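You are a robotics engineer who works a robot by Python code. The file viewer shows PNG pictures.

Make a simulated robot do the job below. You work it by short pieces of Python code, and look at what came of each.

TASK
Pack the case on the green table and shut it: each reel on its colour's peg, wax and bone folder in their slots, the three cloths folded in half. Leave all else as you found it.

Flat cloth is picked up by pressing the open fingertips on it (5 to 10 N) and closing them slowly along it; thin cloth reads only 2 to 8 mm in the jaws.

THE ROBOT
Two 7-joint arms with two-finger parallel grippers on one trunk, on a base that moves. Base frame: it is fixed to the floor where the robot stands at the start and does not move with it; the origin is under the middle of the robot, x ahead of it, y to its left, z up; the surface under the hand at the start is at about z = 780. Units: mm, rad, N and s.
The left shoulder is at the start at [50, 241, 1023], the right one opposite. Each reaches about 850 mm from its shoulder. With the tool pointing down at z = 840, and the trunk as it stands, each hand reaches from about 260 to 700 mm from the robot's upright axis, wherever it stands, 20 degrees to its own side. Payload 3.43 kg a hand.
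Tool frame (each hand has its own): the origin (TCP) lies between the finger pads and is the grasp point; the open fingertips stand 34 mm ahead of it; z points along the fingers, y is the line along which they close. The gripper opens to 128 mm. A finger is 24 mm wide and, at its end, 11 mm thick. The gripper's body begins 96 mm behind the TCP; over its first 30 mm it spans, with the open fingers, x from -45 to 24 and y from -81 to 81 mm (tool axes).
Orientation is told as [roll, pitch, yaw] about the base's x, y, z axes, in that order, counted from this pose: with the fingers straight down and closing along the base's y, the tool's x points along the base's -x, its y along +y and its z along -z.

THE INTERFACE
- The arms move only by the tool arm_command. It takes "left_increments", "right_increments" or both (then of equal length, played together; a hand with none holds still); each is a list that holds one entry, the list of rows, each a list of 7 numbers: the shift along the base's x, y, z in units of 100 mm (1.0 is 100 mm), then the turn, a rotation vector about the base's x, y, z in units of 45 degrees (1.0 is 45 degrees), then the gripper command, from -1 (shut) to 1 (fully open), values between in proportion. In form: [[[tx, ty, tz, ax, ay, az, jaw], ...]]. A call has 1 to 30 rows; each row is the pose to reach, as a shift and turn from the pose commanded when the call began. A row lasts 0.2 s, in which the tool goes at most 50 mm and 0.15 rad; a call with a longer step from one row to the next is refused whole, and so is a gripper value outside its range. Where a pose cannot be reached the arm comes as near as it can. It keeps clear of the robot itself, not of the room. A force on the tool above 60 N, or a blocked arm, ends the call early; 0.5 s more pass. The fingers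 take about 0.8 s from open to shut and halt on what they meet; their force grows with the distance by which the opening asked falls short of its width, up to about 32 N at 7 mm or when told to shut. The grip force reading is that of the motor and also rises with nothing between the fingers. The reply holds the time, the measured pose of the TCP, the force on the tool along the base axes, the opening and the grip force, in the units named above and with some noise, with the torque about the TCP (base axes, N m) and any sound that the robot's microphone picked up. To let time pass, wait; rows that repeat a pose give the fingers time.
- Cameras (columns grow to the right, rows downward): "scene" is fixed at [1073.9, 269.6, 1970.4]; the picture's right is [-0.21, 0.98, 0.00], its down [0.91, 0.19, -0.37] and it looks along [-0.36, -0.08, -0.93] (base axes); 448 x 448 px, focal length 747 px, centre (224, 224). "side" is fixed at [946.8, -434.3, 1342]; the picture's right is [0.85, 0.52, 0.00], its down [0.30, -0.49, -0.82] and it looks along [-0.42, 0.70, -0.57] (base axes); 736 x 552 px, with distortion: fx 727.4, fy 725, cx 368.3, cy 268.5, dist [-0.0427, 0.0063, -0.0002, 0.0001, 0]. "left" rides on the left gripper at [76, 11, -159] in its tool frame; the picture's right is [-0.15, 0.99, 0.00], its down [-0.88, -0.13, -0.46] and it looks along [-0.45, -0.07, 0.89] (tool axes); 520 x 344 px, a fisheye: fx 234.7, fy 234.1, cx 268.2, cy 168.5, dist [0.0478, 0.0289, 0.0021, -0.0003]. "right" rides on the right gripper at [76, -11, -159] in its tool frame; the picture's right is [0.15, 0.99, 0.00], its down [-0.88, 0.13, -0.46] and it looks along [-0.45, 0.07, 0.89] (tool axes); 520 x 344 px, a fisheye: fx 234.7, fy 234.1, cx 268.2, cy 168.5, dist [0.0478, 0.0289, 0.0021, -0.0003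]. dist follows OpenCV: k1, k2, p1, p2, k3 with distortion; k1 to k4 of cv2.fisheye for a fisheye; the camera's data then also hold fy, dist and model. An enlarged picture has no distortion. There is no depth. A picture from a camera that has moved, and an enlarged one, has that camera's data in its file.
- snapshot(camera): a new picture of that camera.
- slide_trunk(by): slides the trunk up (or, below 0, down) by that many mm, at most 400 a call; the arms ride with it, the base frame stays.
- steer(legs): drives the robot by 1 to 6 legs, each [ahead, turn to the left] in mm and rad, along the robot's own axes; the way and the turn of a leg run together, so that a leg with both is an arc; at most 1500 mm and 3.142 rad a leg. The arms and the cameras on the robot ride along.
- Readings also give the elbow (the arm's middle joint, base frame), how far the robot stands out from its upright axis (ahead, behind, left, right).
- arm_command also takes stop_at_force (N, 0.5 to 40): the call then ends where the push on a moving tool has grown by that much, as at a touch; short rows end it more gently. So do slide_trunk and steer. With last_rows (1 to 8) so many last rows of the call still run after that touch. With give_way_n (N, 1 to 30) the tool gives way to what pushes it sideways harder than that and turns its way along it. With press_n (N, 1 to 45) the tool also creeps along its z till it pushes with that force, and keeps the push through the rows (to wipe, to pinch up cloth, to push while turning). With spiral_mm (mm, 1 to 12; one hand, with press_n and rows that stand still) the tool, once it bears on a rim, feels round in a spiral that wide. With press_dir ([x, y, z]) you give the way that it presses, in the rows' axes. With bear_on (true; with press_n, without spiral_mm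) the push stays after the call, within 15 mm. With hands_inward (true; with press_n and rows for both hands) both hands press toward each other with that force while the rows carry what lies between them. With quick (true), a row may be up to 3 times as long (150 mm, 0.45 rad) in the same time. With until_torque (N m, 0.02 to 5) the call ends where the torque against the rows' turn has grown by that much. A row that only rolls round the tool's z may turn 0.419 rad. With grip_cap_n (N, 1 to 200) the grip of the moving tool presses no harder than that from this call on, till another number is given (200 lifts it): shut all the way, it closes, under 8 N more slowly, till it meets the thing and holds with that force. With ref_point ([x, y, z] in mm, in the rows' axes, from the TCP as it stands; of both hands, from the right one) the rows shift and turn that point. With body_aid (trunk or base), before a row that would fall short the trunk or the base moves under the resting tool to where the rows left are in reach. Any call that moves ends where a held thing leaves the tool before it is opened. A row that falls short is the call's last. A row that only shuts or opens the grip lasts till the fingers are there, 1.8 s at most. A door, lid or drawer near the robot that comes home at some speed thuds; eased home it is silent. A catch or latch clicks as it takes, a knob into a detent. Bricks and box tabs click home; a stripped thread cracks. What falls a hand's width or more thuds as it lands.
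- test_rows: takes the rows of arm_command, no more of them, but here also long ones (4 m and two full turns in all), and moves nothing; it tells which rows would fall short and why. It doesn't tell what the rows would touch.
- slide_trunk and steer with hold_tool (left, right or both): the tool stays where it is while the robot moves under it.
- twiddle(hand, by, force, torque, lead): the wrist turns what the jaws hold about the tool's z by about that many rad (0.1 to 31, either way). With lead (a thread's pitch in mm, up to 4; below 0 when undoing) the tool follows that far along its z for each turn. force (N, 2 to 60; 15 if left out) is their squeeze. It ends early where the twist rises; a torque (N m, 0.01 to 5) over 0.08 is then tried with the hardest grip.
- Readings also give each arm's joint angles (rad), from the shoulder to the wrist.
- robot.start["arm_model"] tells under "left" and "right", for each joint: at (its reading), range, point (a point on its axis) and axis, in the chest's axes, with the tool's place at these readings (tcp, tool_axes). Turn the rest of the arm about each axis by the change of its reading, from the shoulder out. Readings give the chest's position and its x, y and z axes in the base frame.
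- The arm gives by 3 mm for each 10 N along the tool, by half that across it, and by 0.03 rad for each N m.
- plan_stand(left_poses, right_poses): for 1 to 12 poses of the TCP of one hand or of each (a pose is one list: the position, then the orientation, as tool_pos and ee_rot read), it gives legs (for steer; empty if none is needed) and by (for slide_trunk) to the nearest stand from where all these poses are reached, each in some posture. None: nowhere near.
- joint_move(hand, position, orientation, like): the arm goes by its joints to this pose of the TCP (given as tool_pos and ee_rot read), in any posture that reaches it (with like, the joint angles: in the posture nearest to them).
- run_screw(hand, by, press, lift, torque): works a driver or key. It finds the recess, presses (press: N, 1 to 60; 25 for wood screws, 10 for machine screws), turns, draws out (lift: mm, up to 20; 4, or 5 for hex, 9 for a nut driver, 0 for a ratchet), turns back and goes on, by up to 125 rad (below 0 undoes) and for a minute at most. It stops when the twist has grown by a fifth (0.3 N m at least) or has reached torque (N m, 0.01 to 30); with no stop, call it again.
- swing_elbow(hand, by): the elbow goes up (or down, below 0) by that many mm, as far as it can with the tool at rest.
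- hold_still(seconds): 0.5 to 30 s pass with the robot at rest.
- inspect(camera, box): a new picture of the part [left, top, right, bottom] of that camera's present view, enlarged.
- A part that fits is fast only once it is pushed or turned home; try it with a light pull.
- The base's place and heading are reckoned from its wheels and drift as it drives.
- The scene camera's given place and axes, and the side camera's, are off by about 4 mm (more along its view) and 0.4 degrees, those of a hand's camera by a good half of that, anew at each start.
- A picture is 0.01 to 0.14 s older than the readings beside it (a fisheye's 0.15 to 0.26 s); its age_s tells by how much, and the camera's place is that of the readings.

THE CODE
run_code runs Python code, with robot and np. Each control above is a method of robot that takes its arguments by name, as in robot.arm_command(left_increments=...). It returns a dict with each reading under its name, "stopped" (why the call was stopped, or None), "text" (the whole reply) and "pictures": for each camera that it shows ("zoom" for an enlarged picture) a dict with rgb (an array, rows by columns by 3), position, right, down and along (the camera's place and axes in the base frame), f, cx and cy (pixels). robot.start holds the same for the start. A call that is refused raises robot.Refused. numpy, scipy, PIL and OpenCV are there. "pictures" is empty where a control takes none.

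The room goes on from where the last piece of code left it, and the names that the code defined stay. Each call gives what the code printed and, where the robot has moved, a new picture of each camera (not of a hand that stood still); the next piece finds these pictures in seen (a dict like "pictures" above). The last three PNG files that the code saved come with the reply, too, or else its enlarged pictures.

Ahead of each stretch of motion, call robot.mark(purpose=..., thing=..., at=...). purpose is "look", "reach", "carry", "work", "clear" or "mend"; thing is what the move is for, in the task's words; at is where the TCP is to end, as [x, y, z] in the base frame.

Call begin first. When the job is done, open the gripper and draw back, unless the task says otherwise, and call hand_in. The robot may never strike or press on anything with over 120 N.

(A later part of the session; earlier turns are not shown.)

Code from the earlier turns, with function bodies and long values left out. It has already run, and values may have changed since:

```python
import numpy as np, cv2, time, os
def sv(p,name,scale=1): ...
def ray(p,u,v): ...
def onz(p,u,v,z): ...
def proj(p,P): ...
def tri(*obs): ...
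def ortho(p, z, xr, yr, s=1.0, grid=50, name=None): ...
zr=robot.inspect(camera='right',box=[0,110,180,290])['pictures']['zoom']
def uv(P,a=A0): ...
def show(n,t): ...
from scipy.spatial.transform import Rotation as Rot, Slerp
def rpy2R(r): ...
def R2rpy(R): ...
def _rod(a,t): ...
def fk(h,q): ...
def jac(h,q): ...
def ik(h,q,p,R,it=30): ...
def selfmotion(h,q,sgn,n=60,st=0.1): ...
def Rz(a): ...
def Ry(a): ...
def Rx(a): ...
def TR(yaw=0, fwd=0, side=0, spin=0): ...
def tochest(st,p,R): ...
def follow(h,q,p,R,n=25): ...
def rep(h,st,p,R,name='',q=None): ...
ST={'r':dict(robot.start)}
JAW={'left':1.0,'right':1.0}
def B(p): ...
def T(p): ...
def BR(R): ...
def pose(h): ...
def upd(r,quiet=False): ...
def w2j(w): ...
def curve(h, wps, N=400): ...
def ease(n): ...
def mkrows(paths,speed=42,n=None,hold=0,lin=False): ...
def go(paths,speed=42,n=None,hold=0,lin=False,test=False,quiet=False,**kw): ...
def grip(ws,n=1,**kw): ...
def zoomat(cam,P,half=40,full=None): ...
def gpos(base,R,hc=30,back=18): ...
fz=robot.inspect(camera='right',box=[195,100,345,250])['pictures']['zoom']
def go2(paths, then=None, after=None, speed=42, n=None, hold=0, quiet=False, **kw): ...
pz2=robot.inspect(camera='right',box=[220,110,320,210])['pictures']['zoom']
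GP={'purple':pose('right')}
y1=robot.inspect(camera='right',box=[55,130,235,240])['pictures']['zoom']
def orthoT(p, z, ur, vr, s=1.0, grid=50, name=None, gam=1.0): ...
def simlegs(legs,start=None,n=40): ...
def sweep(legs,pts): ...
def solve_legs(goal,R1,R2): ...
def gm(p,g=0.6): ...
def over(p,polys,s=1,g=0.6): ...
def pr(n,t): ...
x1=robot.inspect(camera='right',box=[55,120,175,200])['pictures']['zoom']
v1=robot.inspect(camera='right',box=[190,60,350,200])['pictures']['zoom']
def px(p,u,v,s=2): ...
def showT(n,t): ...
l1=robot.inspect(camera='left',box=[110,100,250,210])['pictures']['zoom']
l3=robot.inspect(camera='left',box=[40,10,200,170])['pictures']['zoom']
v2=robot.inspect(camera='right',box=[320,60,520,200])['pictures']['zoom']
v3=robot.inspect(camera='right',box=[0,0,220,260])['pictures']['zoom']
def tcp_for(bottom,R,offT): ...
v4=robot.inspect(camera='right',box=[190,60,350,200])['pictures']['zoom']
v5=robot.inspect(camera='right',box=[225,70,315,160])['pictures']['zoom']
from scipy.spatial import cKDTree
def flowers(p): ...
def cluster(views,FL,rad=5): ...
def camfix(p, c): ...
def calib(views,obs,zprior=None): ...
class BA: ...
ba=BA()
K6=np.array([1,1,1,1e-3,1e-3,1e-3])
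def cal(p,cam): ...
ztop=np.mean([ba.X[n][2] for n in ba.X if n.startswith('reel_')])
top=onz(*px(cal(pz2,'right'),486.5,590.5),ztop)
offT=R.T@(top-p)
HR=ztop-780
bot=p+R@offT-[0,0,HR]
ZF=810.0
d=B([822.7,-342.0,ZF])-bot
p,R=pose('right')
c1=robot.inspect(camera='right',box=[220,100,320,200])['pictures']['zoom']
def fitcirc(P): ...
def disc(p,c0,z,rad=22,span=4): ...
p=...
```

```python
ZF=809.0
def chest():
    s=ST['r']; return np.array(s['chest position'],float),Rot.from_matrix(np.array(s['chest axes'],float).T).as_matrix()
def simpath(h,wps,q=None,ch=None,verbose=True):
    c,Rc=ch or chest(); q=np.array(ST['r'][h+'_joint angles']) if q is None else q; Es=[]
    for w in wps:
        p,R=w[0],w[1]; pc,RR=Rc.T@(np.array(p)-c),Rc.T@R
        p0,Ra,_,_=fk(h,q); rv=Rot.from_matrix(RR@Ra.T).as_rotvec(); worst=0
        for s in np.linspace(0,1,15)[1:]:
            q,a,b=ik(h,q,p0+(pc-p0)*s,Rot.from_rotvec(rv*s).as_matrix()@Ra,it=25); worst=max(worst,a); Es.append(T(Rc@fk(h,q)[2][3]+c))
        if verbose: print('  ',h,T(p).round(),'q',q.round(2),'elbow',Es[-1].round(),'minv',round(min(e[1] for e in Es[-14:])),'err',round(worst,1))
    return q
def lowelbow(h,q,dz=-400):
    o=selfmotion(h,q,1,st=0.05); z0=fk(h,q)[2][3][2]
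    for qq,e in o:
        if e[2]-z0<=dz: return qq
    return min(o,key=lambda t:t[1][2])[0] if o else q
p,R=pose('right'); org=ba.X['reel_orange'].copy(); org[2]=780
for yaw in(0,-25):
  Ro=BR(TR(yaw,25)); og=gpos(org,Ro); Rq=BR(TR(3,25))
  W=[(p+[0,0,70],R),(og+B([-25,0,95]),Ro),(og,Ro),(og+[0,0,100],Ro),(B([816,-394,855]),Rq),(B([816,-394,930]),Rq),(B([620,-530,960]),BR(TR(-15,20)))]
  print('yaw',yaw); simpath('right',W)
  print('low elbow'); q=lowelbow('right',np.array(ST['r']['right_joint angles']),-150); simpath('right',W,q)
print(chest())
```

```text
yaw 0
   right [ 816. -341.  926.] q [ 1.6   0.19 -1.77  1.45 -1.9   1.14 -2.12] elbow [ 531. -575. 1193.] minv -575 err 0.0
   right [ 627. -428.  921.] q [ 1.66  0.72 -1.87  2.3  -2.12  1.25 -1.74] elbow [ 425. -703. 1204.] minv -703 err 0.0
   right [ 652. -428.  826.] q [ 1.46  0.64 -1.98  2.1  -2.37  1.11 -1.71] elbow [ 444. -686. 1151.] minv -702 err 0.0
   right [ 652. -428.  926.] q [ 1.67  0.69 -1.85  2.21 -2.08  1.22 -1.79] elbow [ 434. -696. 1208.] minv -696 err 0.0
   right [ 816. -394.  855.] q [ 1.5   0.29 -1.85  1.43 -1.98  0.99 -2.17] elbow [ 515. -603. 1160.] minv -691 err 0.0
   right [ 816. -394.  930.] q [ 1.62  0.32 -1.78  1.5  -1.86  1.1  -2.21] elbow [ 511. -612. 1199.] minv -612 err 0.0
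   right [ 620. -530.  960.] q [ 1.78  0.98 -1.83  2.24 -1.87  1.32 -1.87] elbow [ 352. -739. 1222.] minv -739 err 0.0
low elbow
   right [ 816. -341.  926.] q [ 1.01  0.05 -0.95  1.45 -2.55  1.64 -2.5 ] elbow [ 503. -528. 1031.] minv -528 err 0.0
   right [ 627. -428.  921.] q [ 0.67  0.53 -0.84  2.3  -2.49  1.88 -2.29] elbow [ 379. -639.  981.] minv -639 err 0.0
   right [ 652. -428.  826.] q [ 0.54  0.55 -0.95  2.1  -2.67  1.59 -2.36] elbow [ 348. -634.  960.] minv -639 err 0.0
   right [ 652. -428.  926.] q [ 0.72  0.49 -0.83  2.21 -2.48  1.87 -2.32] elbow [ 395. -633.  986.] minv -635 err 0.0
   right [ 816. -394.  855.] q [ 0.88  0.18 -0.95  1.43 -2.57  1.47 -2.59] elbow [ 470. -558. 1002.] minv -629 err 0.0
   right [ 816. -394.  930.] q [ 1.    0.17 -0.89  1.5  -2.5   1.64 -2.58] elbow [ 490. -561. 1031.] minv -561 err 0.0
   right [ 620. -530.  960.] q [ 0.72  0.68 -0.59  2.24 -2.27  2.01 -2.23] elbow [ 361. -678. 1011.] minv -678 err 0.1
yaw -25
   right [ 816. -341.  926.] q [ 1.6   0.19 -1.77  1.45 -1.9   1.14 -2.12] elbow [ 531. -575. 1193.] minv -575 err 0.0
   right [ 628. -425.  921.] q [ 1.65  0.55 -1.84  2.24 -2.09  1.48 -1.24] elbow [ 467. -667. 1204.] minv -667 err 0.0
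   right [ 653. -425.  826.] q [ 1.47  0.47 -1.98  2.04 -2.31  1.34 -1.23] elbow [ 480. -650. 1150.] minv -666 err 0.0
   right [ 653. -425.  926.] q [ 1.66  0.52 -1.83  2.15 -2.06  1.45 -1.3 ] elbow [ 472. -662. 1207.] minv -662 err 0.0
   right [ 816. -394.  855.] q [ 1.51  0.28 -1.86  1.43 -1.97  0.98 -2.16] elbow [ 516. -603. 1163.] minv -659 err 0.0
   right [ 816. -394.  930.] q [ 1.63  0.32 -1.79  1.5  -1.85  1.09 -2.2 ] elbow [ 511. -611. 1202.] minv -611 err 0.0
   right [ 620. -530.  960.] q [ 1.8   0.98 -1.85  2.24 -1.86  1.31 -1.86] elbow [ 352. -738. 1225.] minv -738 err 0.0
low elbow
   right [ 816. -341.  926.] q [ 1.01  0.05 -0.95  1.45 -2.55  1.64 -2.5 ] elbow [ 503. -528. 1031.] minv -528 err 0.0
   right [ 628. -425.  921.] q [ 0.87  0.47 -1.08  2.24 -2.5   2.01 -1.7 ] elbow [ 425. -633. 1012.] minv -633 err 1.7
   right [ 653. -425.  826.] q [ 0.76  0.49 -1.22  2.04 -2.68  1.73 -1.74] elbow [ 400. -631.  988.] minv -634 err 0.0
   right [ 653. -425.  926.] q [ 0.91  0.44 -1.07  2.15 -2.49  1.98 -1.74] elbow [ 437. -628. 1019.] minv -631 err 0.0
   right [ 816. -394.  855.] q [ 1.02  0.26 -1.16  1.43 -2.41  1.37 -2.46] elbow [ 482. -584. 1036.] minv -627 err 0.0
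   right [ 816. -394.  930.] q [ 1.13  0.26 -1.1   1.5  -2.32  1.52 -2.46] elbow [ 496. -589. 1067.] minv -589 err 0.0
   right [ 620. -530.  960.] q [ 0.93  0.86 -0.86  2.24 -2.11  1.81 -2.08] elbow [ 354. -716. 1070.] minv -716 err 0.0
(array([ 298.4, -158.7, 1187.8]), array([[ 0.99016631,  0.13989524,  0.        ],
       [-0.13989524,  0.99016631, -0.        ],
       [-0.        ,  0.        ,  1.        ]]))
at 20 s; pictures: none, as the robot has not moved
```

```python
def release(h,w,wps,speed=42,extra=None,**kw):
    # open in place, then follow the path
    JAW[h]=w2j(w); paths={h:wps}; paths.update(extra or {})
    rows=mkrows(paths,speed)
    for hh in paths:
        rows[hh+'_increments'][0]=[[0,0,0,0,0,0,JAW[hh]]]*2+rows[hh+'_increments'][0]
    r=robot.arm_command(**rows,**kw)
    for hh in paths: JAW[hh]=rows[hh+'_increments'][0][-1][6]
    return upd(r)
p,R=pose('right')
robot.mark(purpose='clear',thing='purple reel',at=(p+B([-20,0,65])).round().tolist())
release('right',42,[(p+B([-6,0,30]),None,None),(p+B([-20,0,65]),None,None)],speed=30)
c1=robot.inspect(camera='right',box=[190,60,350,200])['pictures']['zoom']; sv(gm(c1,0.7),'a.png',1.5)
Ro=BR(TR(0,25)); og=gpos(org,Ro)
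robot.mark(purpose='reach',thing='orange reel',at=og.round().tolist())
upd(robot.swing_elbow(hand='right',by=-160))
simpath('right',[(og+B([-20,0,75]),Ro),(og,Ro)]);
```

```text
t 22.4 stopped: None base [298.4, -160.6, -0.139] chest [298.5, -158.7, 1187.8]
  left T [ 796.2    2.6 1095.3] rot [ 0.2 -0.1 -8.1] F [-0.5, 0.6, -0.1] w 128.0 g 0.1 elb [ 597.  222. 1282.] q [ 2.21  1.06 -1.96  1.7   1.89 -1.72  0.6 ]
  right T [ 795.7 -340.8  921.2] rot [  0.  -25.   11.8] F [0.6, 0.0, 0.1] w 42.6 g 0.1 elb [ 526. -586. 1193.] q [ 1.6   0.22 -1.78  1.55 -1.93  1.15 -2.04]
   ["right joints allow a turn about the tool's z of: [5.585, -1.047]"]
t 23.9 stopped: None base [298.4, -160.7, -0.139] chest [298.4, -158.7, 1188.2]
  left T [ 796.2    2.6 1095.3] rot [ 0.2 -0.1 -8.1] F [-0.8, 1.2, 0.0] w 128.0 g 0.0 elb [ 597.  222. 1282.] q [ 2.22  1.06 -1.96  1.7   1.89 -1.71  0.6 ]
  right T [ 795.7 -341.1  920.4] rot [  0.1 -24.9  11.7] F [3.2, -2.2, -0.5] w 42.6 g 0.1 elb [ 498. -550. 1035.] q [ 1.02  0.13 -1.04  1.55 -2.48  1.63 -2.4 ]
   right [ 632. -428.  901.] q [ 0.74  0.6  -0.97  2.27 -2.47  1.75 -2.22] elbow [ 377. -658. 1000.] minv -658 err 0.0
   right [ 652. -428.  826.] q [ 0.64  0.6  -1.06  2.09 -2.61  1.54 -2.27] elbow [ 359. -651.  980.] minv -658 err 0.0
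at 24 s; pictures: scene, right, side, a.png
```

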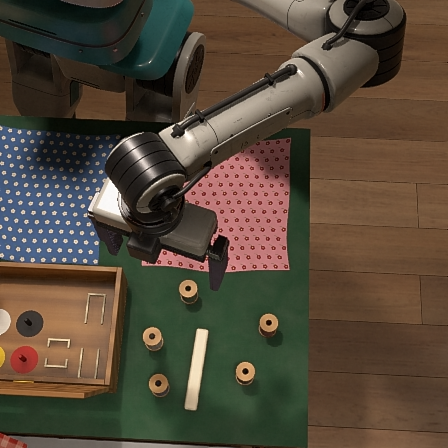

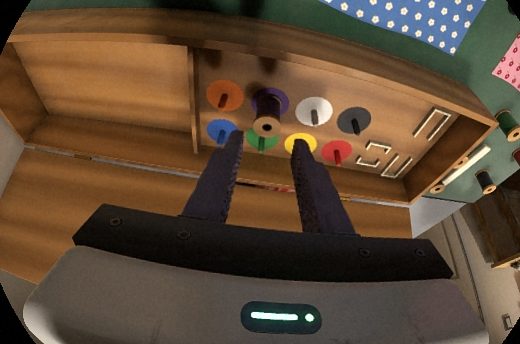

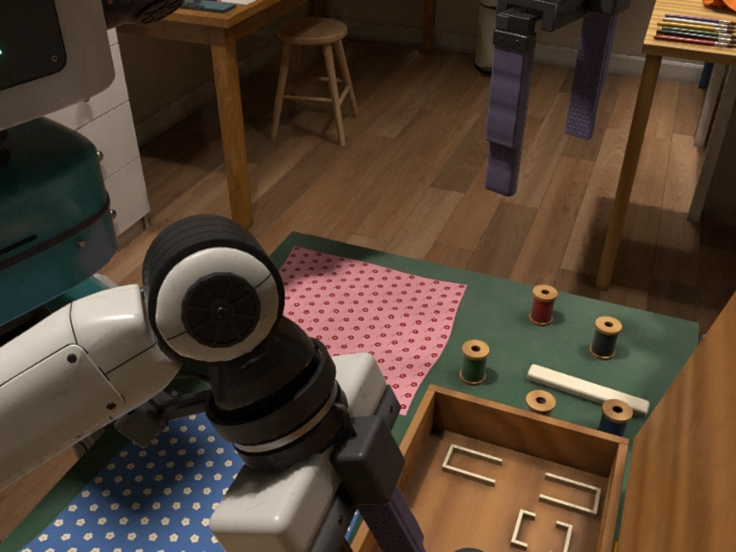

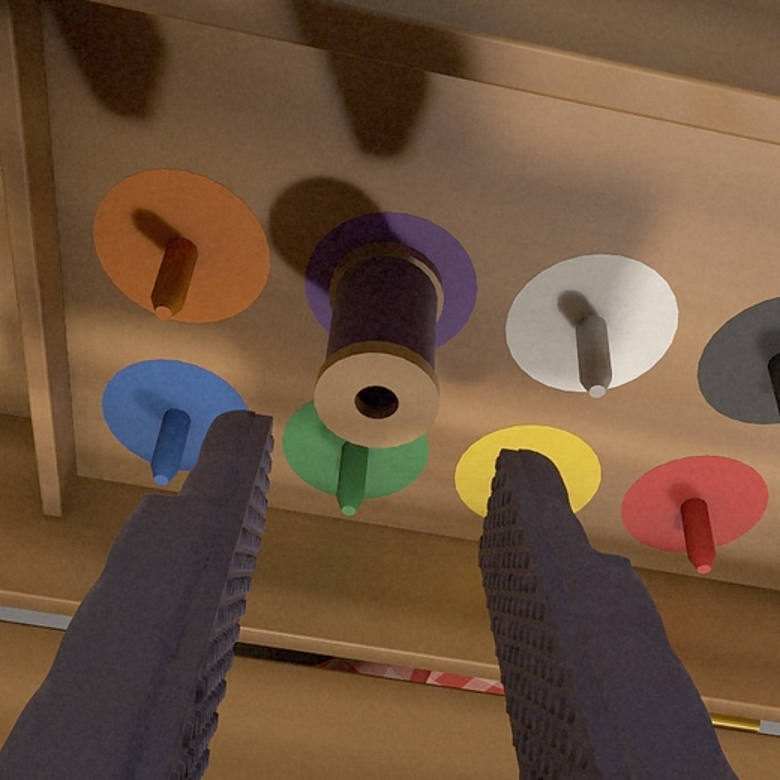

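```python
Ro=BR(TR(-15,25)); og=gpos(org,Ro)
W=[(B([705,-388,916]),BR(TR(-8,25)),52),(og+B([-10,3,60]),Ro,56)]
simpath('right',W+[(og,Ro)])
go({'right':W})
oz=zoomat('right',ba.X['reel_orange']-[0,0,15],45); sv(gm(oz,0.7),'a.png',2)
def holes(p,cam,guess,z,R=15.0):
    # centre of a reel's top from its dark bore
    q=cal(p,cam); s=8; n=14
    g=np.arange(-n,n,1/s); X,Y=np.meshgrid(guess[0]+g,guess[1]+g,indexing='ij')
    uvv=(proj(q,np.c_[X.ravel(),Y.ravel(),np.full(X.size,z)])-0.5).reshape(X.shape+(2,)).astype(np.float32)
    im=cv2.remap(np.log(p['rgb'][...,:2].mean(2).astype(np.float32)+6),uvv[...,0],uvv[...,1],cv2.INTER_LINEAR)
    k=np.arange(-8*s,8*s+1)/s; rr=np.hypot(*np.meshgrid(k,k)); ker=((rr>5.4)&(rr<6.6))*1.0; ker/=ker.sum(); k2=((rr>3.9)&(rr<5.0))*1.0; ker-=k2/k2.sum()
    sc=cv2.filter2D(im,-1,ker); sc[:6*s]=sc[-6*s:]=-9; sc[:,:6*s]=sc[:,-6*s:]=-9
    i,j=np.unravel_index(sc.argmax(),sc.shape); return np.array([X[i,j],Y[i,j],z]),float(sc.max())
c,sc=holes(oz,'right',ba.X['reel_orange'],ztop); print(T(c).round(1),sc,T(ba.X['reel_orange']).round(1))
print(T(holes(pz2,'right',top,ztop)[0]).round(2),T(top).round(2))
```

```text
right [ 705. -388.  916.] q [ 0.88  0.33 -1.01  1.97 -2.54  1.83 -2.13] elbow [ 449. -598. 1005.] minv -598 err 0.0
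   right [ 642. -423.  886.] q [ 0.72  0.49 -1.02  2.19 -2.61  1.86 -1.98] elbow [ 395. -630.  984.] minv -630 err 0.0
   right [ 652. -426.  826.] q [ 0.65  0.51 -1.09  2.07 -2.71  1.68 -2.01] elbow [ 375. -630.  971.] minv -631 err 0.0
t 25.7 stopped: None base [298.4, -160.6, -0.139] chest [298.5, -158.7, 1188.1]
  left T [ 796.2    2.6 1095.2] rot [ 0.2 -0.1 -8.1] F [-0.3, 0.6, 0.7] w 128.0 g 0.0 elb [ 597.  222. 1282.] q [ 2.22  1.06 -1.96  1.7   1.89 -1.71  0.6 ]
  right T [ 641.9 -422.7  886.2] rot [  0.  -25.   -5.8] F [1.2, -0.5, 0.5] w 55.4 g 0.0 elb [ 419. -665. 1046.] q [ 0.99  0.59 -1.3   2.19 -2.44  1.71 -1.77]
   ["right joints allow a turn about the tool's z of: [5.236, -2.094]"]
[ 654.8 -428.6  822.9] 1.282942771911621 [ 659.5 -428.1  822.7]
[ 470.99 -419.05  822.88] [ 470.74 -419.01  822.88]
at 26 s; pictures: scene, right, side, a.png
```

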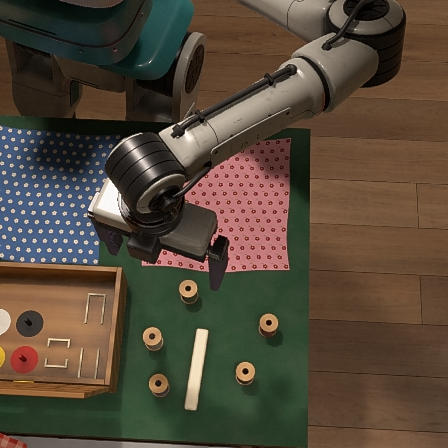

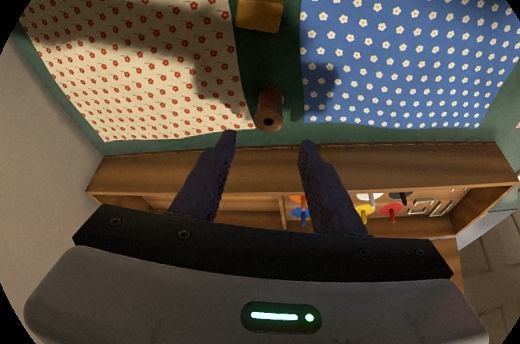

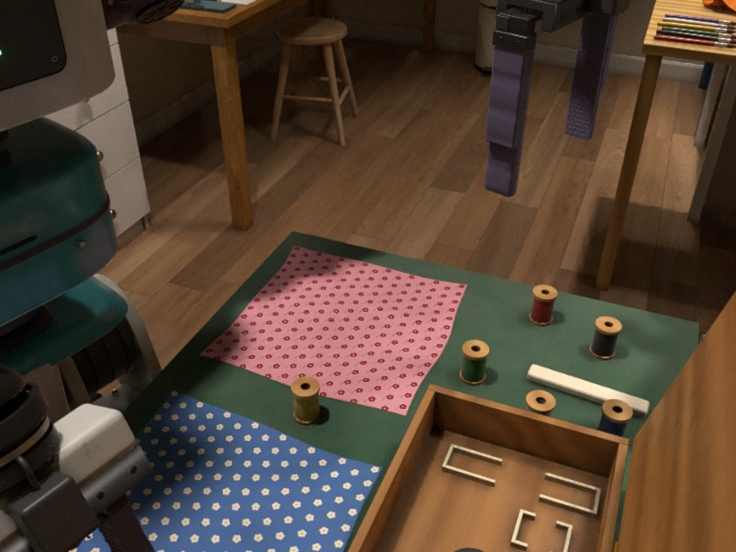

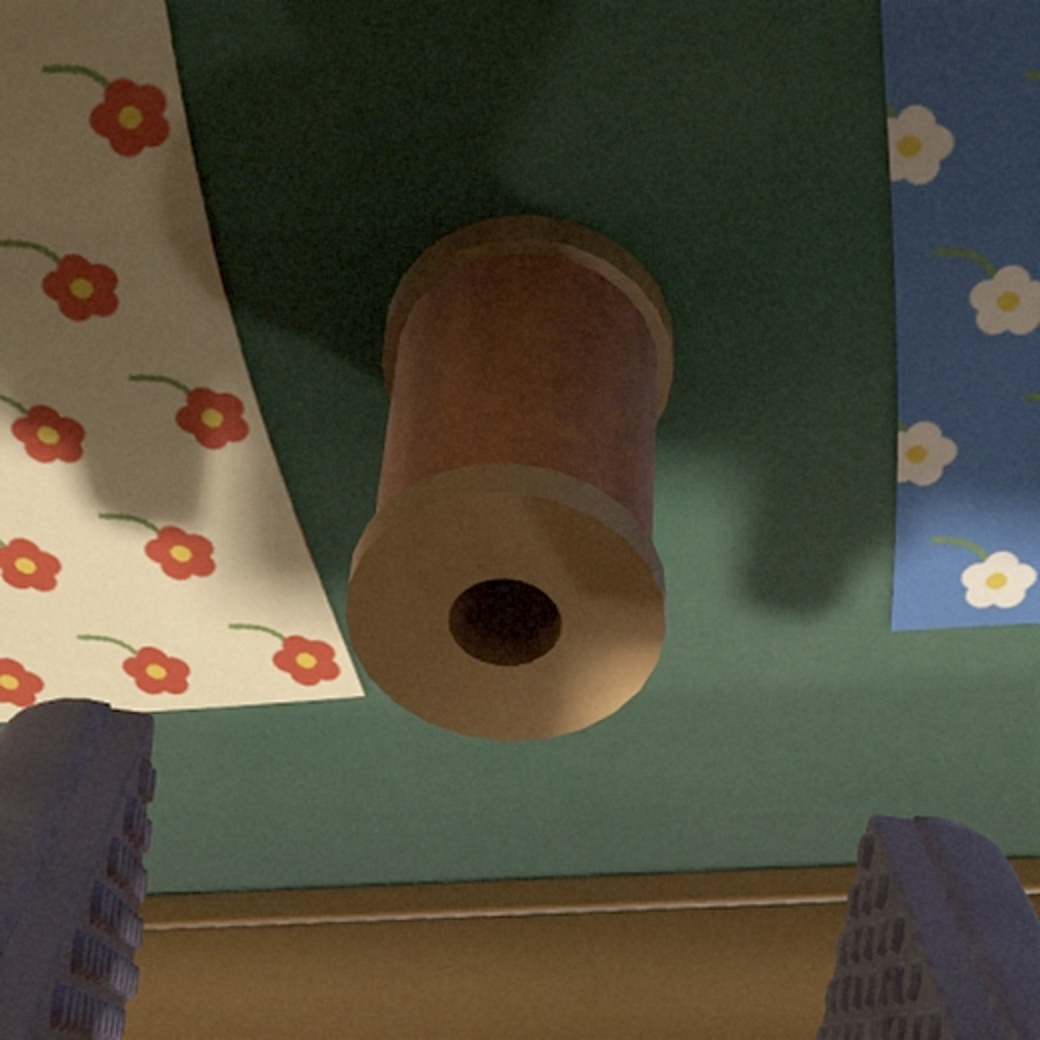

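```python
oz2=zoomat('right',ba.X['reel_orange']-[0,0,15],45); print(oz['age_s'],oz2['age_s'],oz['position'],oz2['position'],oz['along'],oz2['along'])
c2,sc=holes(oz2,'right',ba.X['reel_orange'],ztop); print(T(c2).round(1),sc)
print(T(onz(*px(cal(oz,'right'),505.5,622),ztop)))
o3=robot.inspect(camera='right',box=[40,0,250,200])['pictures']['zoom']
o4=robot.inspect(camera='right',box=[290,0,500,200])['pictures']['zoom']
Cs=cKDTree(np.array(ba.C))
for p in(o3,o4):
    f=flowers(cal(p,'right')); d,j=Cs.query(f[:,2:4]); e=(f[:,2:4]-np.array(ba.C)[j])[d<8]; print(len(e),np.median(e,0),e.std(0))
sv(gm(o3,0.6),'a.png',2)
```

```text
0.209 0.209 [ 563.2 -314.9  998.7] [ 563.2 -314.9  998.7] [ 0.7883 -0.0144 -0.6151] [ 0.7883 -0.0144 -0.6151]
[ 654.8 -428.6  822.9] 1.2803038358688354
[ 654.52690492 -428.55077885  822.87945179]
52 [-2.70648768  1.04976857] [3.26431177 1.72092298]
129 [-2.88005544 -3.4708057 ] [1.47802185 1.2748711 ]
at 26 s; pictures: a.png
```

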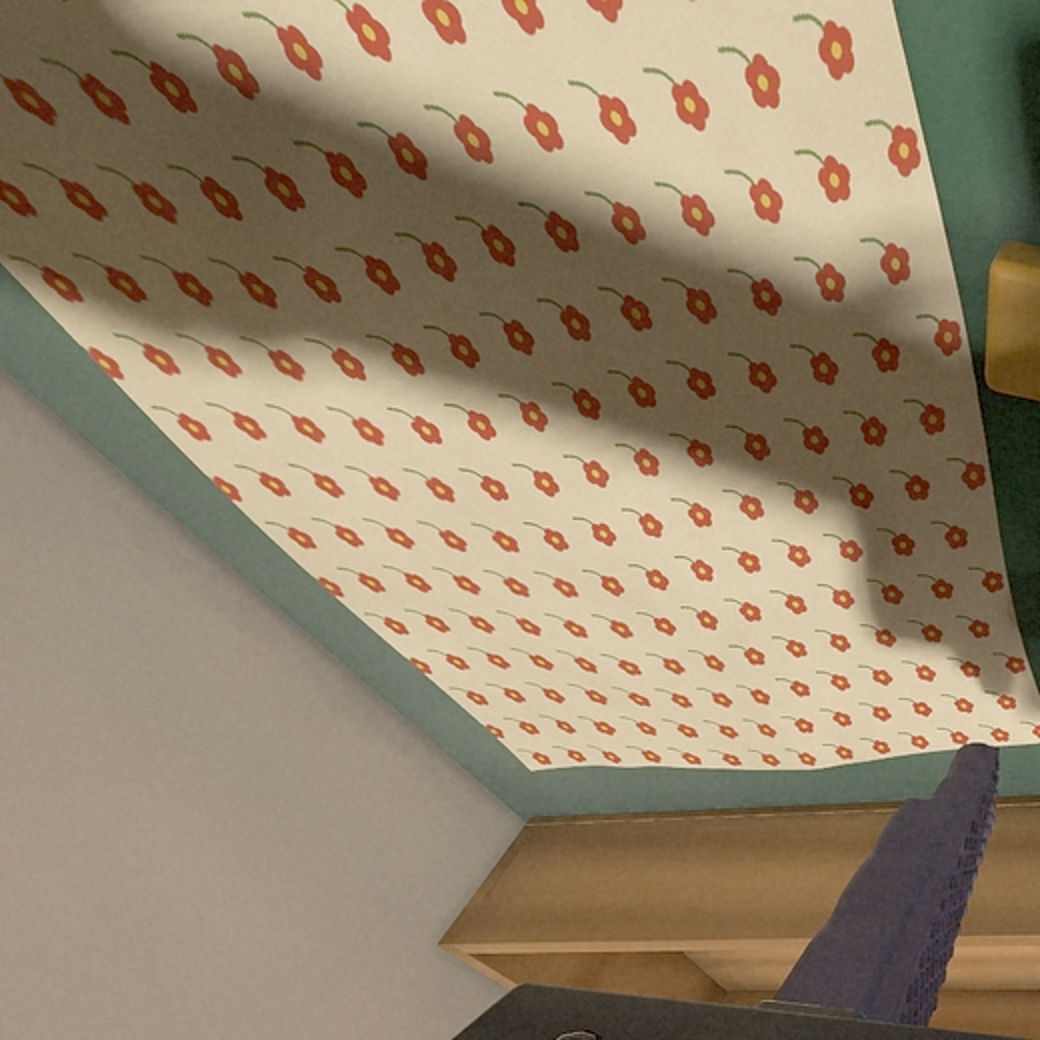

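```python
q=camfix(cal(o3,'right'),np.zeros(6)); q['position']=q['position']+[0,0,3]
for a in[(0,370),(250,585),(527,822)]: print('table edge',T(onz(*px(q,*a),780)).round())
og=gpos(org+Ro[:,1]*1.2,Ro)
robot.mark(purpose='reach',thing='orange reel',at=og.round().tolist())
go2({'right':[(og+B([-4,1,25]),Ro,54),(og,Ro,50)]},then=0,speed=25,hold=1,grip_cap_n=20)
def inhand(h,name):
    p,R=pose(h); z=robot.inspect(camera=h,box=[220,110,320,210])['pictures']['zoom']
    c,sc=holes(z,h,p+R@[-5,0,5.7],ztop); off=R.T@(c-p); GP[name]=(p,R); print(name,'in tool',off.round(2),'score',round(sc,2),'at',T(c).round(1))
    sv(over(cal(z,h),[([c],(0,255,0))],1.5),'a.png'); return off,z
offT,oz3=inhand('right','orange')
```

```text
table edge [ 537. -740.  780.]
table edge [ 605. -739.  780.]
table edge [ 737. -737.  780.]
t 28.1 stopped: None base [298.4, -160.7, -0.139] chest [298.4, -158.8, 1188.1]
  left T [ 796.1    2.5 1095.4] rot [ 0.2 -0.1 -8.1] F [-0.1, 0.7, 0.4] w 128.0 g 0.1 elb [ 597.  222. 1282.] q [ 2.22  1.06 -1.96  1.7   1.89 -1.72  0.6 ]
  right T [ 652.4 -425.4  826.8] rot [ -0.1 -25.   -5.9] F [1.2, -2.0, 1.3] w 26.6 g 17.3 elb [ 408. -661. 1028.] q [ 0.92  0.59 -1.39  2.07 -2.56  1.56 -1.78]
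   ["right joints allow a turn about the tool's z of: [5.061, -2.094]"]
orange in tool [-5.21 -1.31  6.76] score 1.21 at [ 659.4 -428.6  822.9]
at 28 s; pictures: scene, right, side, a.png
```

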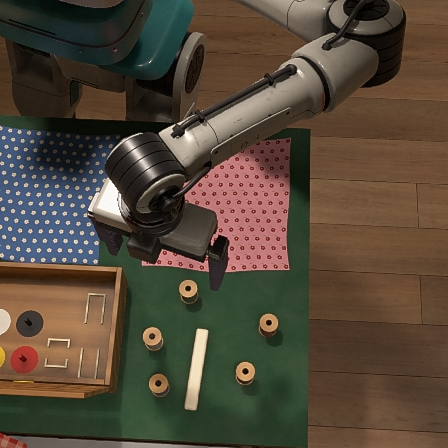

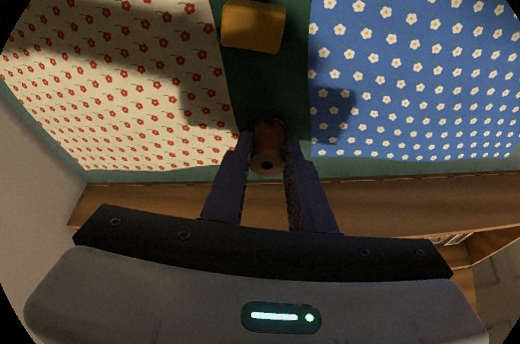

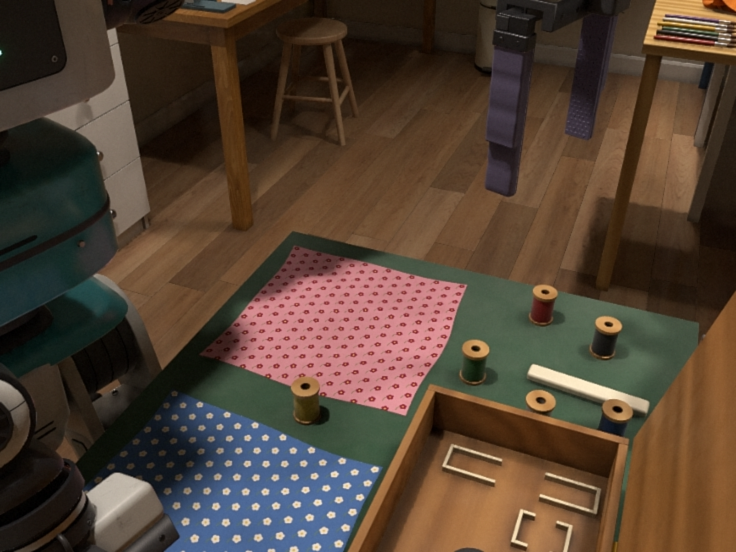

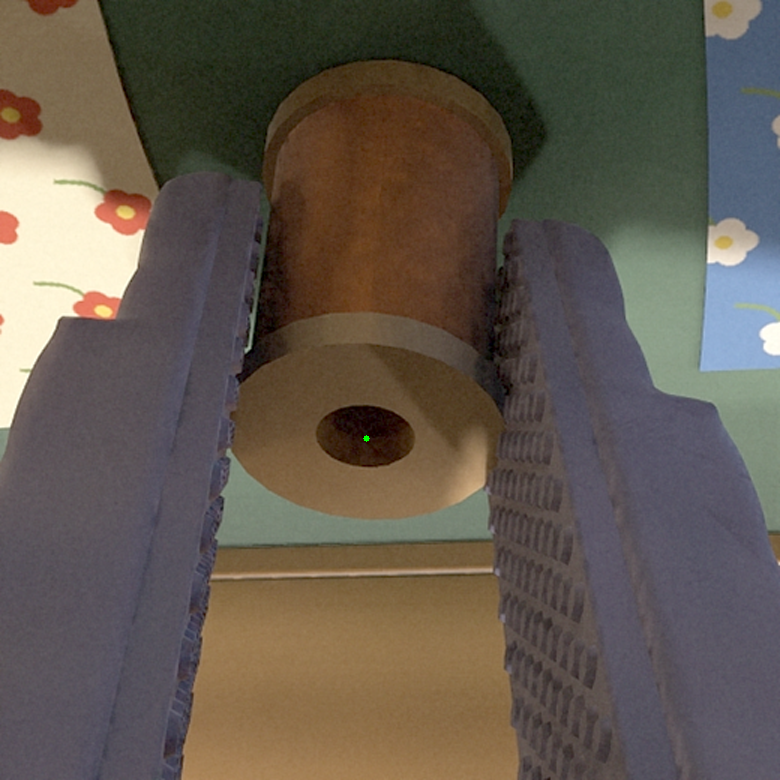

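```python
p,R=pose('right'); Rq=BR(TR(0,25)); peg=ba.X['peg_orange']
tgt=tcp_for(peg+[0,0,22],Rq,offT)
W=[(p+B([4,5,28]),R,None),(B([682,-404,903]),BR(TR(-16,25)),None),(B([745,-394,922]),BR(TR(-8,25)),None),(tgt,Rq,None)]
simpath('right',W)
robot.mark(purpose='carry',thing='orange reel',at=(tgt-[0,0,46]).round().tolist())
go({'right':W},speed=38,hold=2)
def pegcheck(h,name,off,z0=None):
    p,R=pose(h); z=robot.inspect(camera=h,box=[220,75,320,175+5])['pictures']['zoom']; q=cal(z,h)
    top_=p+R@off; c,sc=holes(robot.inspect(camera=h,box=[220,110,320,210])['pictures']['zoom'],h,top_,top_[2])
    bot=top_-[0,0,HR]; pg=ba.X['peg_'+name] if z0 is None else z0
    dc,r,n=disc(q,pg,ZF)
    print('in-hand shift',T(c-top_).round(1),'| bottom',T(bot).round(1),'| disc',T([*dc,ZF]).round(1),'r',round(r,1),'n',n,'| map',T(pg).round(1))
    t=np.linspace(0,6.3,60); ring=lambda c,r:np.c_[c[0]+r*np.cos(t),c[1]+r*np.sin(t),c[2]+0*t]
    sv(over(q,[(ring([*dc,ZF],r),(255,255,255)),(ring([*dc,pg[2]],2),(0,255,0)),(ring(bot,14.8),(0,255,255)),([[*bot[:2],pg[2]]],(255,0,0))],2),'a.png')
    return bot,dc
bot,dc=pegcheck('right','orange',offT)
```

```text
right [ 656. -420.  855.] q [ 0.97  0.57 -1.35  2.1  -2.5   1.63 -1.78] elbow [ 420. -658. 1037.] minv -661 err 0.0
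   right [ 682. -404.  903.] q [ 1.06  0.46 -1.28  2.04 -2.4   1.73 -1.79] elbow [ 453. -639. 1054.] minv -657 err 0.0
   right [ 745. -394.  922.] q [ 1.15  0.38 -1.25  1.81 -2.32  1.62 -2.03] elbow [ 478. -622. 1074.] minv -638 err 0.0
   right [ 815. -393.  902.] q [ 1.18  0.28 -1.26  1.48 -2.28  1.42 -2.33] elbow [ 498. -597. 1080.] minv -621 err 0.0
t 30.4 stopped: None base [298.4, -160.7, -0.139] chest [298.4, -158.7, 1188.1]
  left T [ 796.2    2.6 1095.3] rot [ 0.2 -0.1 -8.1] F [0.1, 0.9, 0.7] w 128.0 g 0.0 elb [ 597.  222. 1282.] q [ 2.22  1.06 -1.96  1.7   1.89 -1.71  0.6 ]
  right T [ 816.2 -392.4  902.4] rot [ -0.3 -25.    8.9] F [0.9, -1.1, 1.1] w 26.6 g 18.2 elb [ 498. -594. 1079.] q [ 1.18  0.28 -1.26  1.48 -2.29  1.42 -2.33]
   ["right joints allow a turn about the tool's z of: [5.76, -0.873]"]
in-hand shift [-0.4  0.1  0. ] | bottom [ 823.7 -393.8  855.6] | disc [ 823.3 -393.8  809. ] r 22.1 n 73 | map [ 823.  -394.5  833.5]
at 30 s; pictures: scene, right, side, a.png
```

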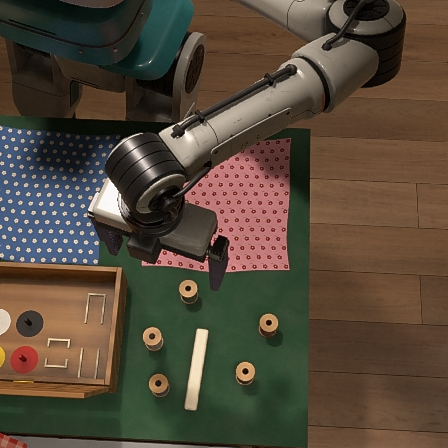

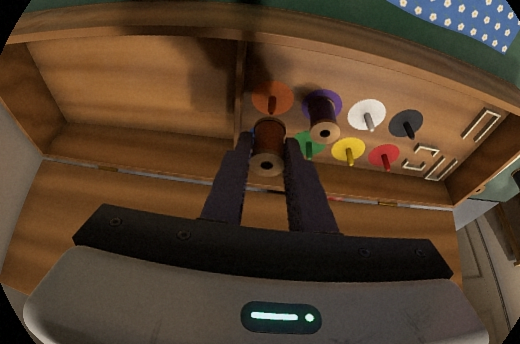

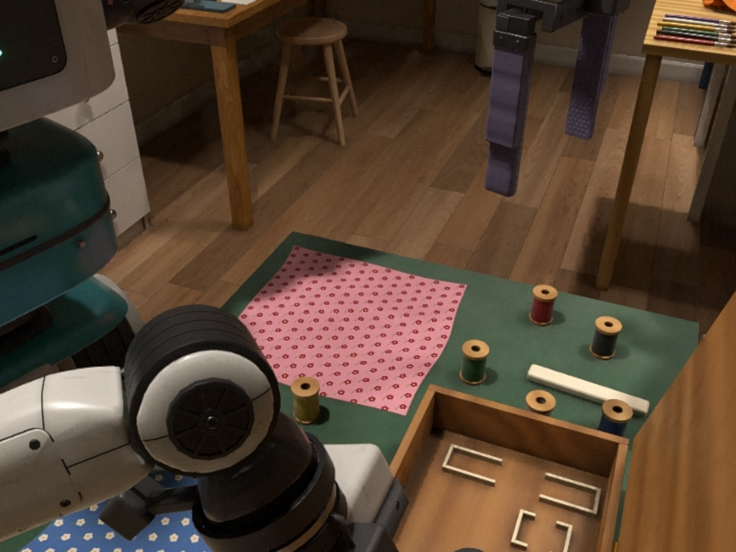

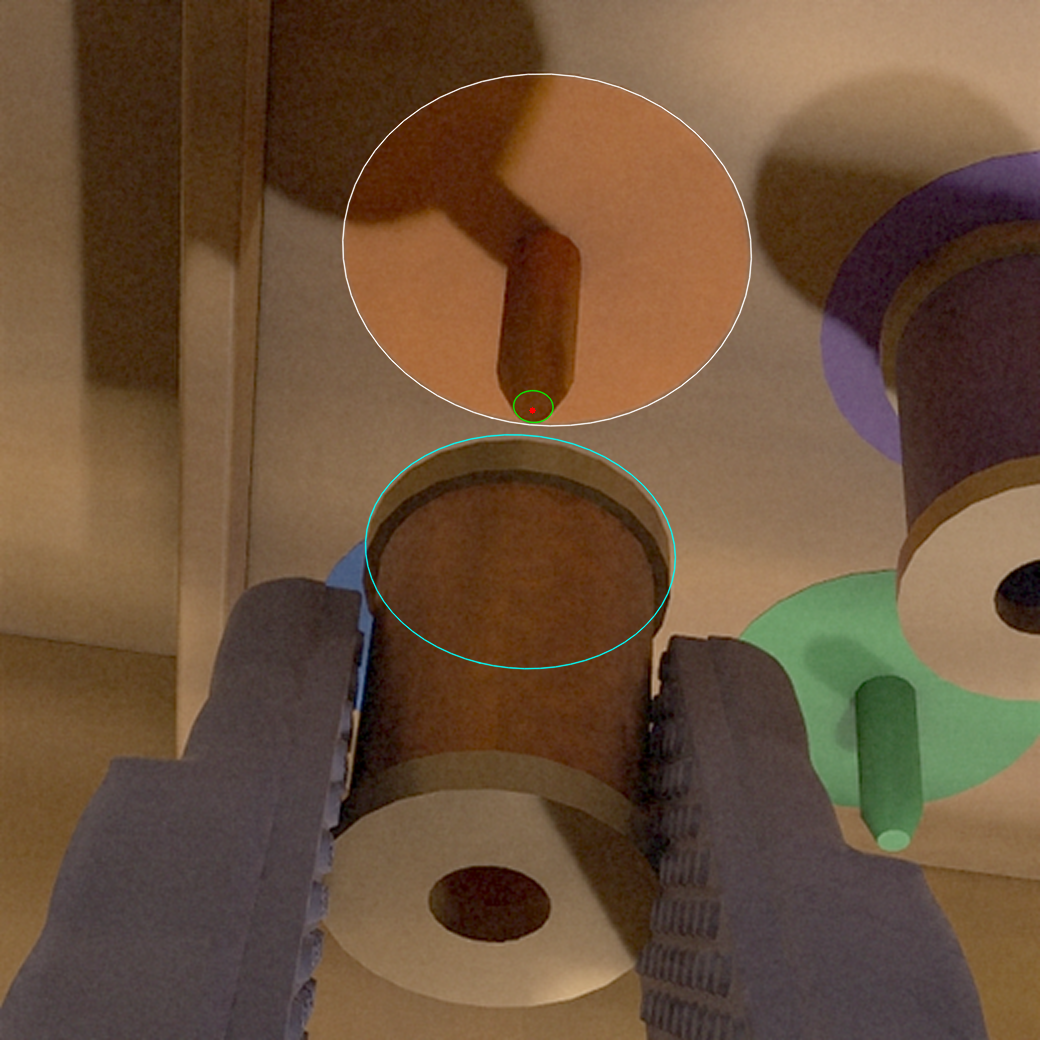

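```python
def seat(h,bot,dc,off,gap=0.0):
    p,R=pose(h); d=np.array([dc[0],dc[1],ZF+gap])-bot
    r=go({h:[(p+[d[0],d[1],-14],None,None),(p+d,None,None)]},speed=7,lin=True,stop_at_force=8)
    p,R=pose(h); b=T(p+R@off-[0,0,HR]); print('bottom',b.round(1)); return r['stopped'] is None or b[2]<ZF+2
seat('right',bot,dc,offT,gap=0.5)
c1=robot.inspect(camera='right',box=[210,95,330,215])['pictures']['zoom']; sv(gm(c1,0.6),'a.png',1.5)
p,R=pose('right')
qp=simpath('right',[(p+[0,0,70],R),(B([780,-590,950]),BR(TR(-12,25)))])
for lean in(10,20,30):
    print('lean',lean); q=simpath('right',[(B([700,-630,900]),BR(TR(0,10,lean,-45))),(B([572,-645,810]),BR(TR(0,0,lean,-90)))],qp)
    c,Rc=chest()
    for qq,e in selfmotion('right',q,1)[::3]: print('     ',qq.round(2),T(Rc@e+c).round())
REEL={k:np.r_[ba.X['reel_'+k][:2],780] for k in('yellow','green','red','black','white','blue')}
q=None
for k,yaw,ty,py in(('green',0,25,-22),('red',15,25,-5),('black',10,25,-5),('white',0,25,-15),('blue',-5,25,-30),('yellow',-10,18,-15)):
    R=BR(TR(yaw,ty)); Rq=BR(TR(py,ty)); g=gpos(REEL[k],R); pg=ba.X.get('peg_'+k,B([881,-341.2,833.5])); t=gpos(np.r_[pg[:2],ZF],Rq); print(k)
    q=simpath('left',[(g+[0,0,70],R),(g,R),(t+[0,0,70],Rq),(t,Rq)],q)
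```

```text
t 32.6 stopped: None base [298.4, -160.7, -0.139] chest [298.5, -158.8, 1188.1]
  left T [ 796.2    2.5 1095.3] rot [ 0.2 -0.1 -8.1] F [0.2, 0.7, 0.7] w 128.0 g 0.0 elb [ 597.  222. 1282.] q [ 2.22  1.06 -1.96  1.7   1.89 -1.72  0.6 ]
  right T [ 815.4 -392.6  855.6] rot [ -0.3 -25.    8.8] F [0.0, -2.2, 0.2] w 26.6 g 17.9 elb [ 492. -591. 1060.] q [ 1.12  0.27 -1.31  1.43 -2.34  1.33 -2.32]
   ["right joints allow a turn about the tool's z of: [5.76, -0.873]"]
bottom [ 823.  -394.   808.8]
   right [ 815. -393.  926.] q [ 1.22  0.28 -1.25  1.49 -2.25  1.46 -2.32] elbow [ 502. -597. 1091.] minv -597 err 0.0
   right [ 780. -590.  950.] q [ 1.2   0.71 -1.12  1.61 -2.13  1.45 -2.43] elbow [ 416. -697. 1107.] minv -697 err 0.0
lean 10
   right [ 700. -630.  900.] q [ 1.1   0.79 -1.1   1.67 -2.12  1.64 -1.92] elbow [ 386. -709. 1091.] minv -709 err 0.0
   right [ 572. -645.  810.] q [ 0.77  1.01 -1.05  1.9  -2.16  1.61 -1.08] elbow [ 300. -729. 1065.] minv -729 err 0.0
      [ 0.71  0.99 -0.98  1.9  -2.19  1.64 -1.1 ] [ 297. -725. 1056.]
      [ 0.56  0.92 -0.77  1.9  -2.27  1.73 -1.17] [ 291. -711. 1027.]
      [ 0.44  0.82 -0.58  1.9  -2.38  1.82 -1.26] [ 288. -690.  996.]
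      [ 0.35  0.7  -0.42  1.9  -2.51  1.91 -1.38] [ 287. -662.  966.]
      [ 0.29  0.56 -0.27  1.9  -2.67  1.99 -1.51] [ 291. -630.  940.]
lean 20
   right [ 700. -630.  900.] q [ 1.11  0.74 -1.17  1.71 -2.28  1.72 -1.85] elbow [ 400. -700. 1089.] minv -701 err 0.0
   right [ 572. -645.  810.] q [ 0.76  0.93 -1.09  1.94 -2.35  1.74 -0.99] elbow [ 315. -719. 1051.] minv -719 err 0.0
      [ 0.71  0.92 -1.03  1.94 -2.38  1.76 -1.02] [ 312. -715. 1041.]
      [ 0.56  0.85 -0.83  1.94 -2.48  1.84 -1.11] [ 304. -698. 1012.]
      [ 0.44  0.75 -0.65  1.94 -2.6   1.91 -1.22] [ 297. -676.  982.]
      [ 0.35  0.64 -0.49  1.94 -2.75  1.98 -1.36] [ 294. -648.  954.]
lean 30
   right [ 700. -630.  900.] q [ 1.13  0.68 -1.25  1.73 -2.43  1.82 -1.8 ] elbow [ 415. -689. 1085.] minv -698 err 0.0
   right [ 572. -645.  810.] q [ 0.75  0.85 -1.15  1.95 -2.54  1.87 -0.93] elbow [ 331. -705. 1034.] minv -705 err 0.0
      [ 0.7   0.83 -1.09  1.95 -2.58  1.89 -0.97] [ 327. -701. 1025.]
      [ 0.56  0.77 -0.9   1.95 -2.7   1.95 -1.08] [ 316. -683.  996.]
      [ 0.44  0.68 -0.73  1.95 -2.83  2.   -1.21] [ 306. -660.  969.]
green
   left [747.  15. 896.] q [ 1.9   1.4  -2.25  2.36  0.91 -1.18  1.41] elbow [ 542.  282. 1198.] minv 230 err 0.0
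   left [747.  15. 826.] q [ 1.72  1.29 -2.33  2.25  0.68 -1.03  1.59] elbow [ 570.  264. 1189.] minv 264 err 0.0
   left [ 874. -338.  925.] q [ 1.71  0.23 -1.95  1.33  1.39 -1.04  1.12] elbow [ 695.  -26. 1224.] minv -26 err 0.0
   left [ 874. -338.  855.] q [ 1.59  0.19 -2.01  1.26  1.3  -0.94  1.16] elbow [ 695.  -38. 1186.] minv -38 err 0.0
red
   left [797. 145. 896.] q [ 2.02  1.65 -2.27  2.1   1.01 -1.17  1.16] elbow [ 477.  310. 1173.] minv -7 err 0.0
   left [797. 145. 826.] q [ 1.89  1.53 -2.41  2.01  0.86 -0.94  1.34] elbow [ 507.  300. 1182.] minv 300 err 0.0
   left [ 873. -234.  925.] q [ 1.82  0.44 -2.07  1.59  1.33 -1.09  1.46] elbow [ 692.   42. 1249.] minv 42 err 0.0
   left [ 873. -234.  855.] q [ 1.69  0.4  -2.13  1.53  1.21 -0.99  1.53] elbow [ 698.   28. 1212.] minv 28 err 0.0
black
   left [876. 111. 896.] q [ 2.02  1.33 -2.34  1.82  1.17 -0.99  1.12] elbow [ 558.  272. 1214.] minv 49 err 0.0
   left [876. 111. 826.] q [ 1.84  1.24 -2.39  1.74  1.06 -0.79  1.26] elbow [ 583.  254. 1204.] minv 254 err 0.0
   left [ 815. -235.  925.] q [ 1.85  0.46 -2.08  1.81  1.26 -1.14  1.66] elbow [ 689.   49. 1259.] minv 49 err 0.0
   left [ 815. -235.  855.] q [ 1.72  0.42 -2.15  1.75  1.12 -1.06  1.74] elbow [ 697.   34. 1220.] minv 34 err 0.0
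white
   left [828. -36. 896.] q [ 1.96  1.04 -2.32  2.05  1.08 -1.02  1.47] elbow [ 620.  212. 1241.] minv 47 err 0.0
   left [828. -36. 826.] q [ 1.78  0.97 -2.35  1.96  0.9  -0.91  1.61] elbow [ 640.  193. 1213.] minv 193 err 0.0
   left [ 815. -287.  925.] q [ 1.84  0.35 -2.06  1.71  1.3  -1.07  1.49] elbow [ 691.   15. 1257.] minv 15 err 0.0
   left [ 815. -287.  855.] q [ 1.7   0.31 -2.13  1.64  1.16 -0.99  1.57] elbow [ 698.    0. 1217.] minv 0 err 0.0
blue
   left [901. -19. 896.] q [ 1.92  0.99 -2.3   1.75  1.26 -0.88  1.12] elbow [ 630.  201. 1239.] minv 17 err 0.0
   left [901. -19. 826.] q [ 1.75  0.93 -2.32  1.67  1.13 -0.74  1.23] elbow [ 647.  183. 1211.] minv 183 err 0.0
   left [ 875. -390.  925.] q [ 1.72  0.08 -2.    1.14  1.53 -0.96  0.91] elbow [ 685.  -71. 1225.] minv -71 err 0.0
   left [ 875. -390.  855.] q [ 1.59  0.04 -2.06  1.06  1.46 -0.86  0.94] elbow [ 684.  -83. 1185.] minv -83 err 0.0
yellow
   left [ 605. -106.  897.] q [ 1.96  0.76 -2.33  2.51  0.97 -1.24  2.09] elbow [ 660.  142. 1265.] minv -63 err 52.5
   left [ 605. -106.  827.] q [ 1.72  0.68 -2.43  2.51  0.68 -1.22  2.2 ] elbow [ 681.  116. 1209.] minv 116 err 5.8
   left [ 876. -287.  926.] q [ 1.82  0.28 -2.1   1.34  1.63 -1.04  1.09] elbow [ 692.   -9. 1253.] minv -9 err 0.0
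   left [ 876. -287.  856.] q [ 1.69  0.24 -2.15  1.28  1.55 -0.93  1.14] elbow [ 696.  -22. 1215.] minv -22 err 0.0
at 33 s; pictures: scene, right, side, a.png
```

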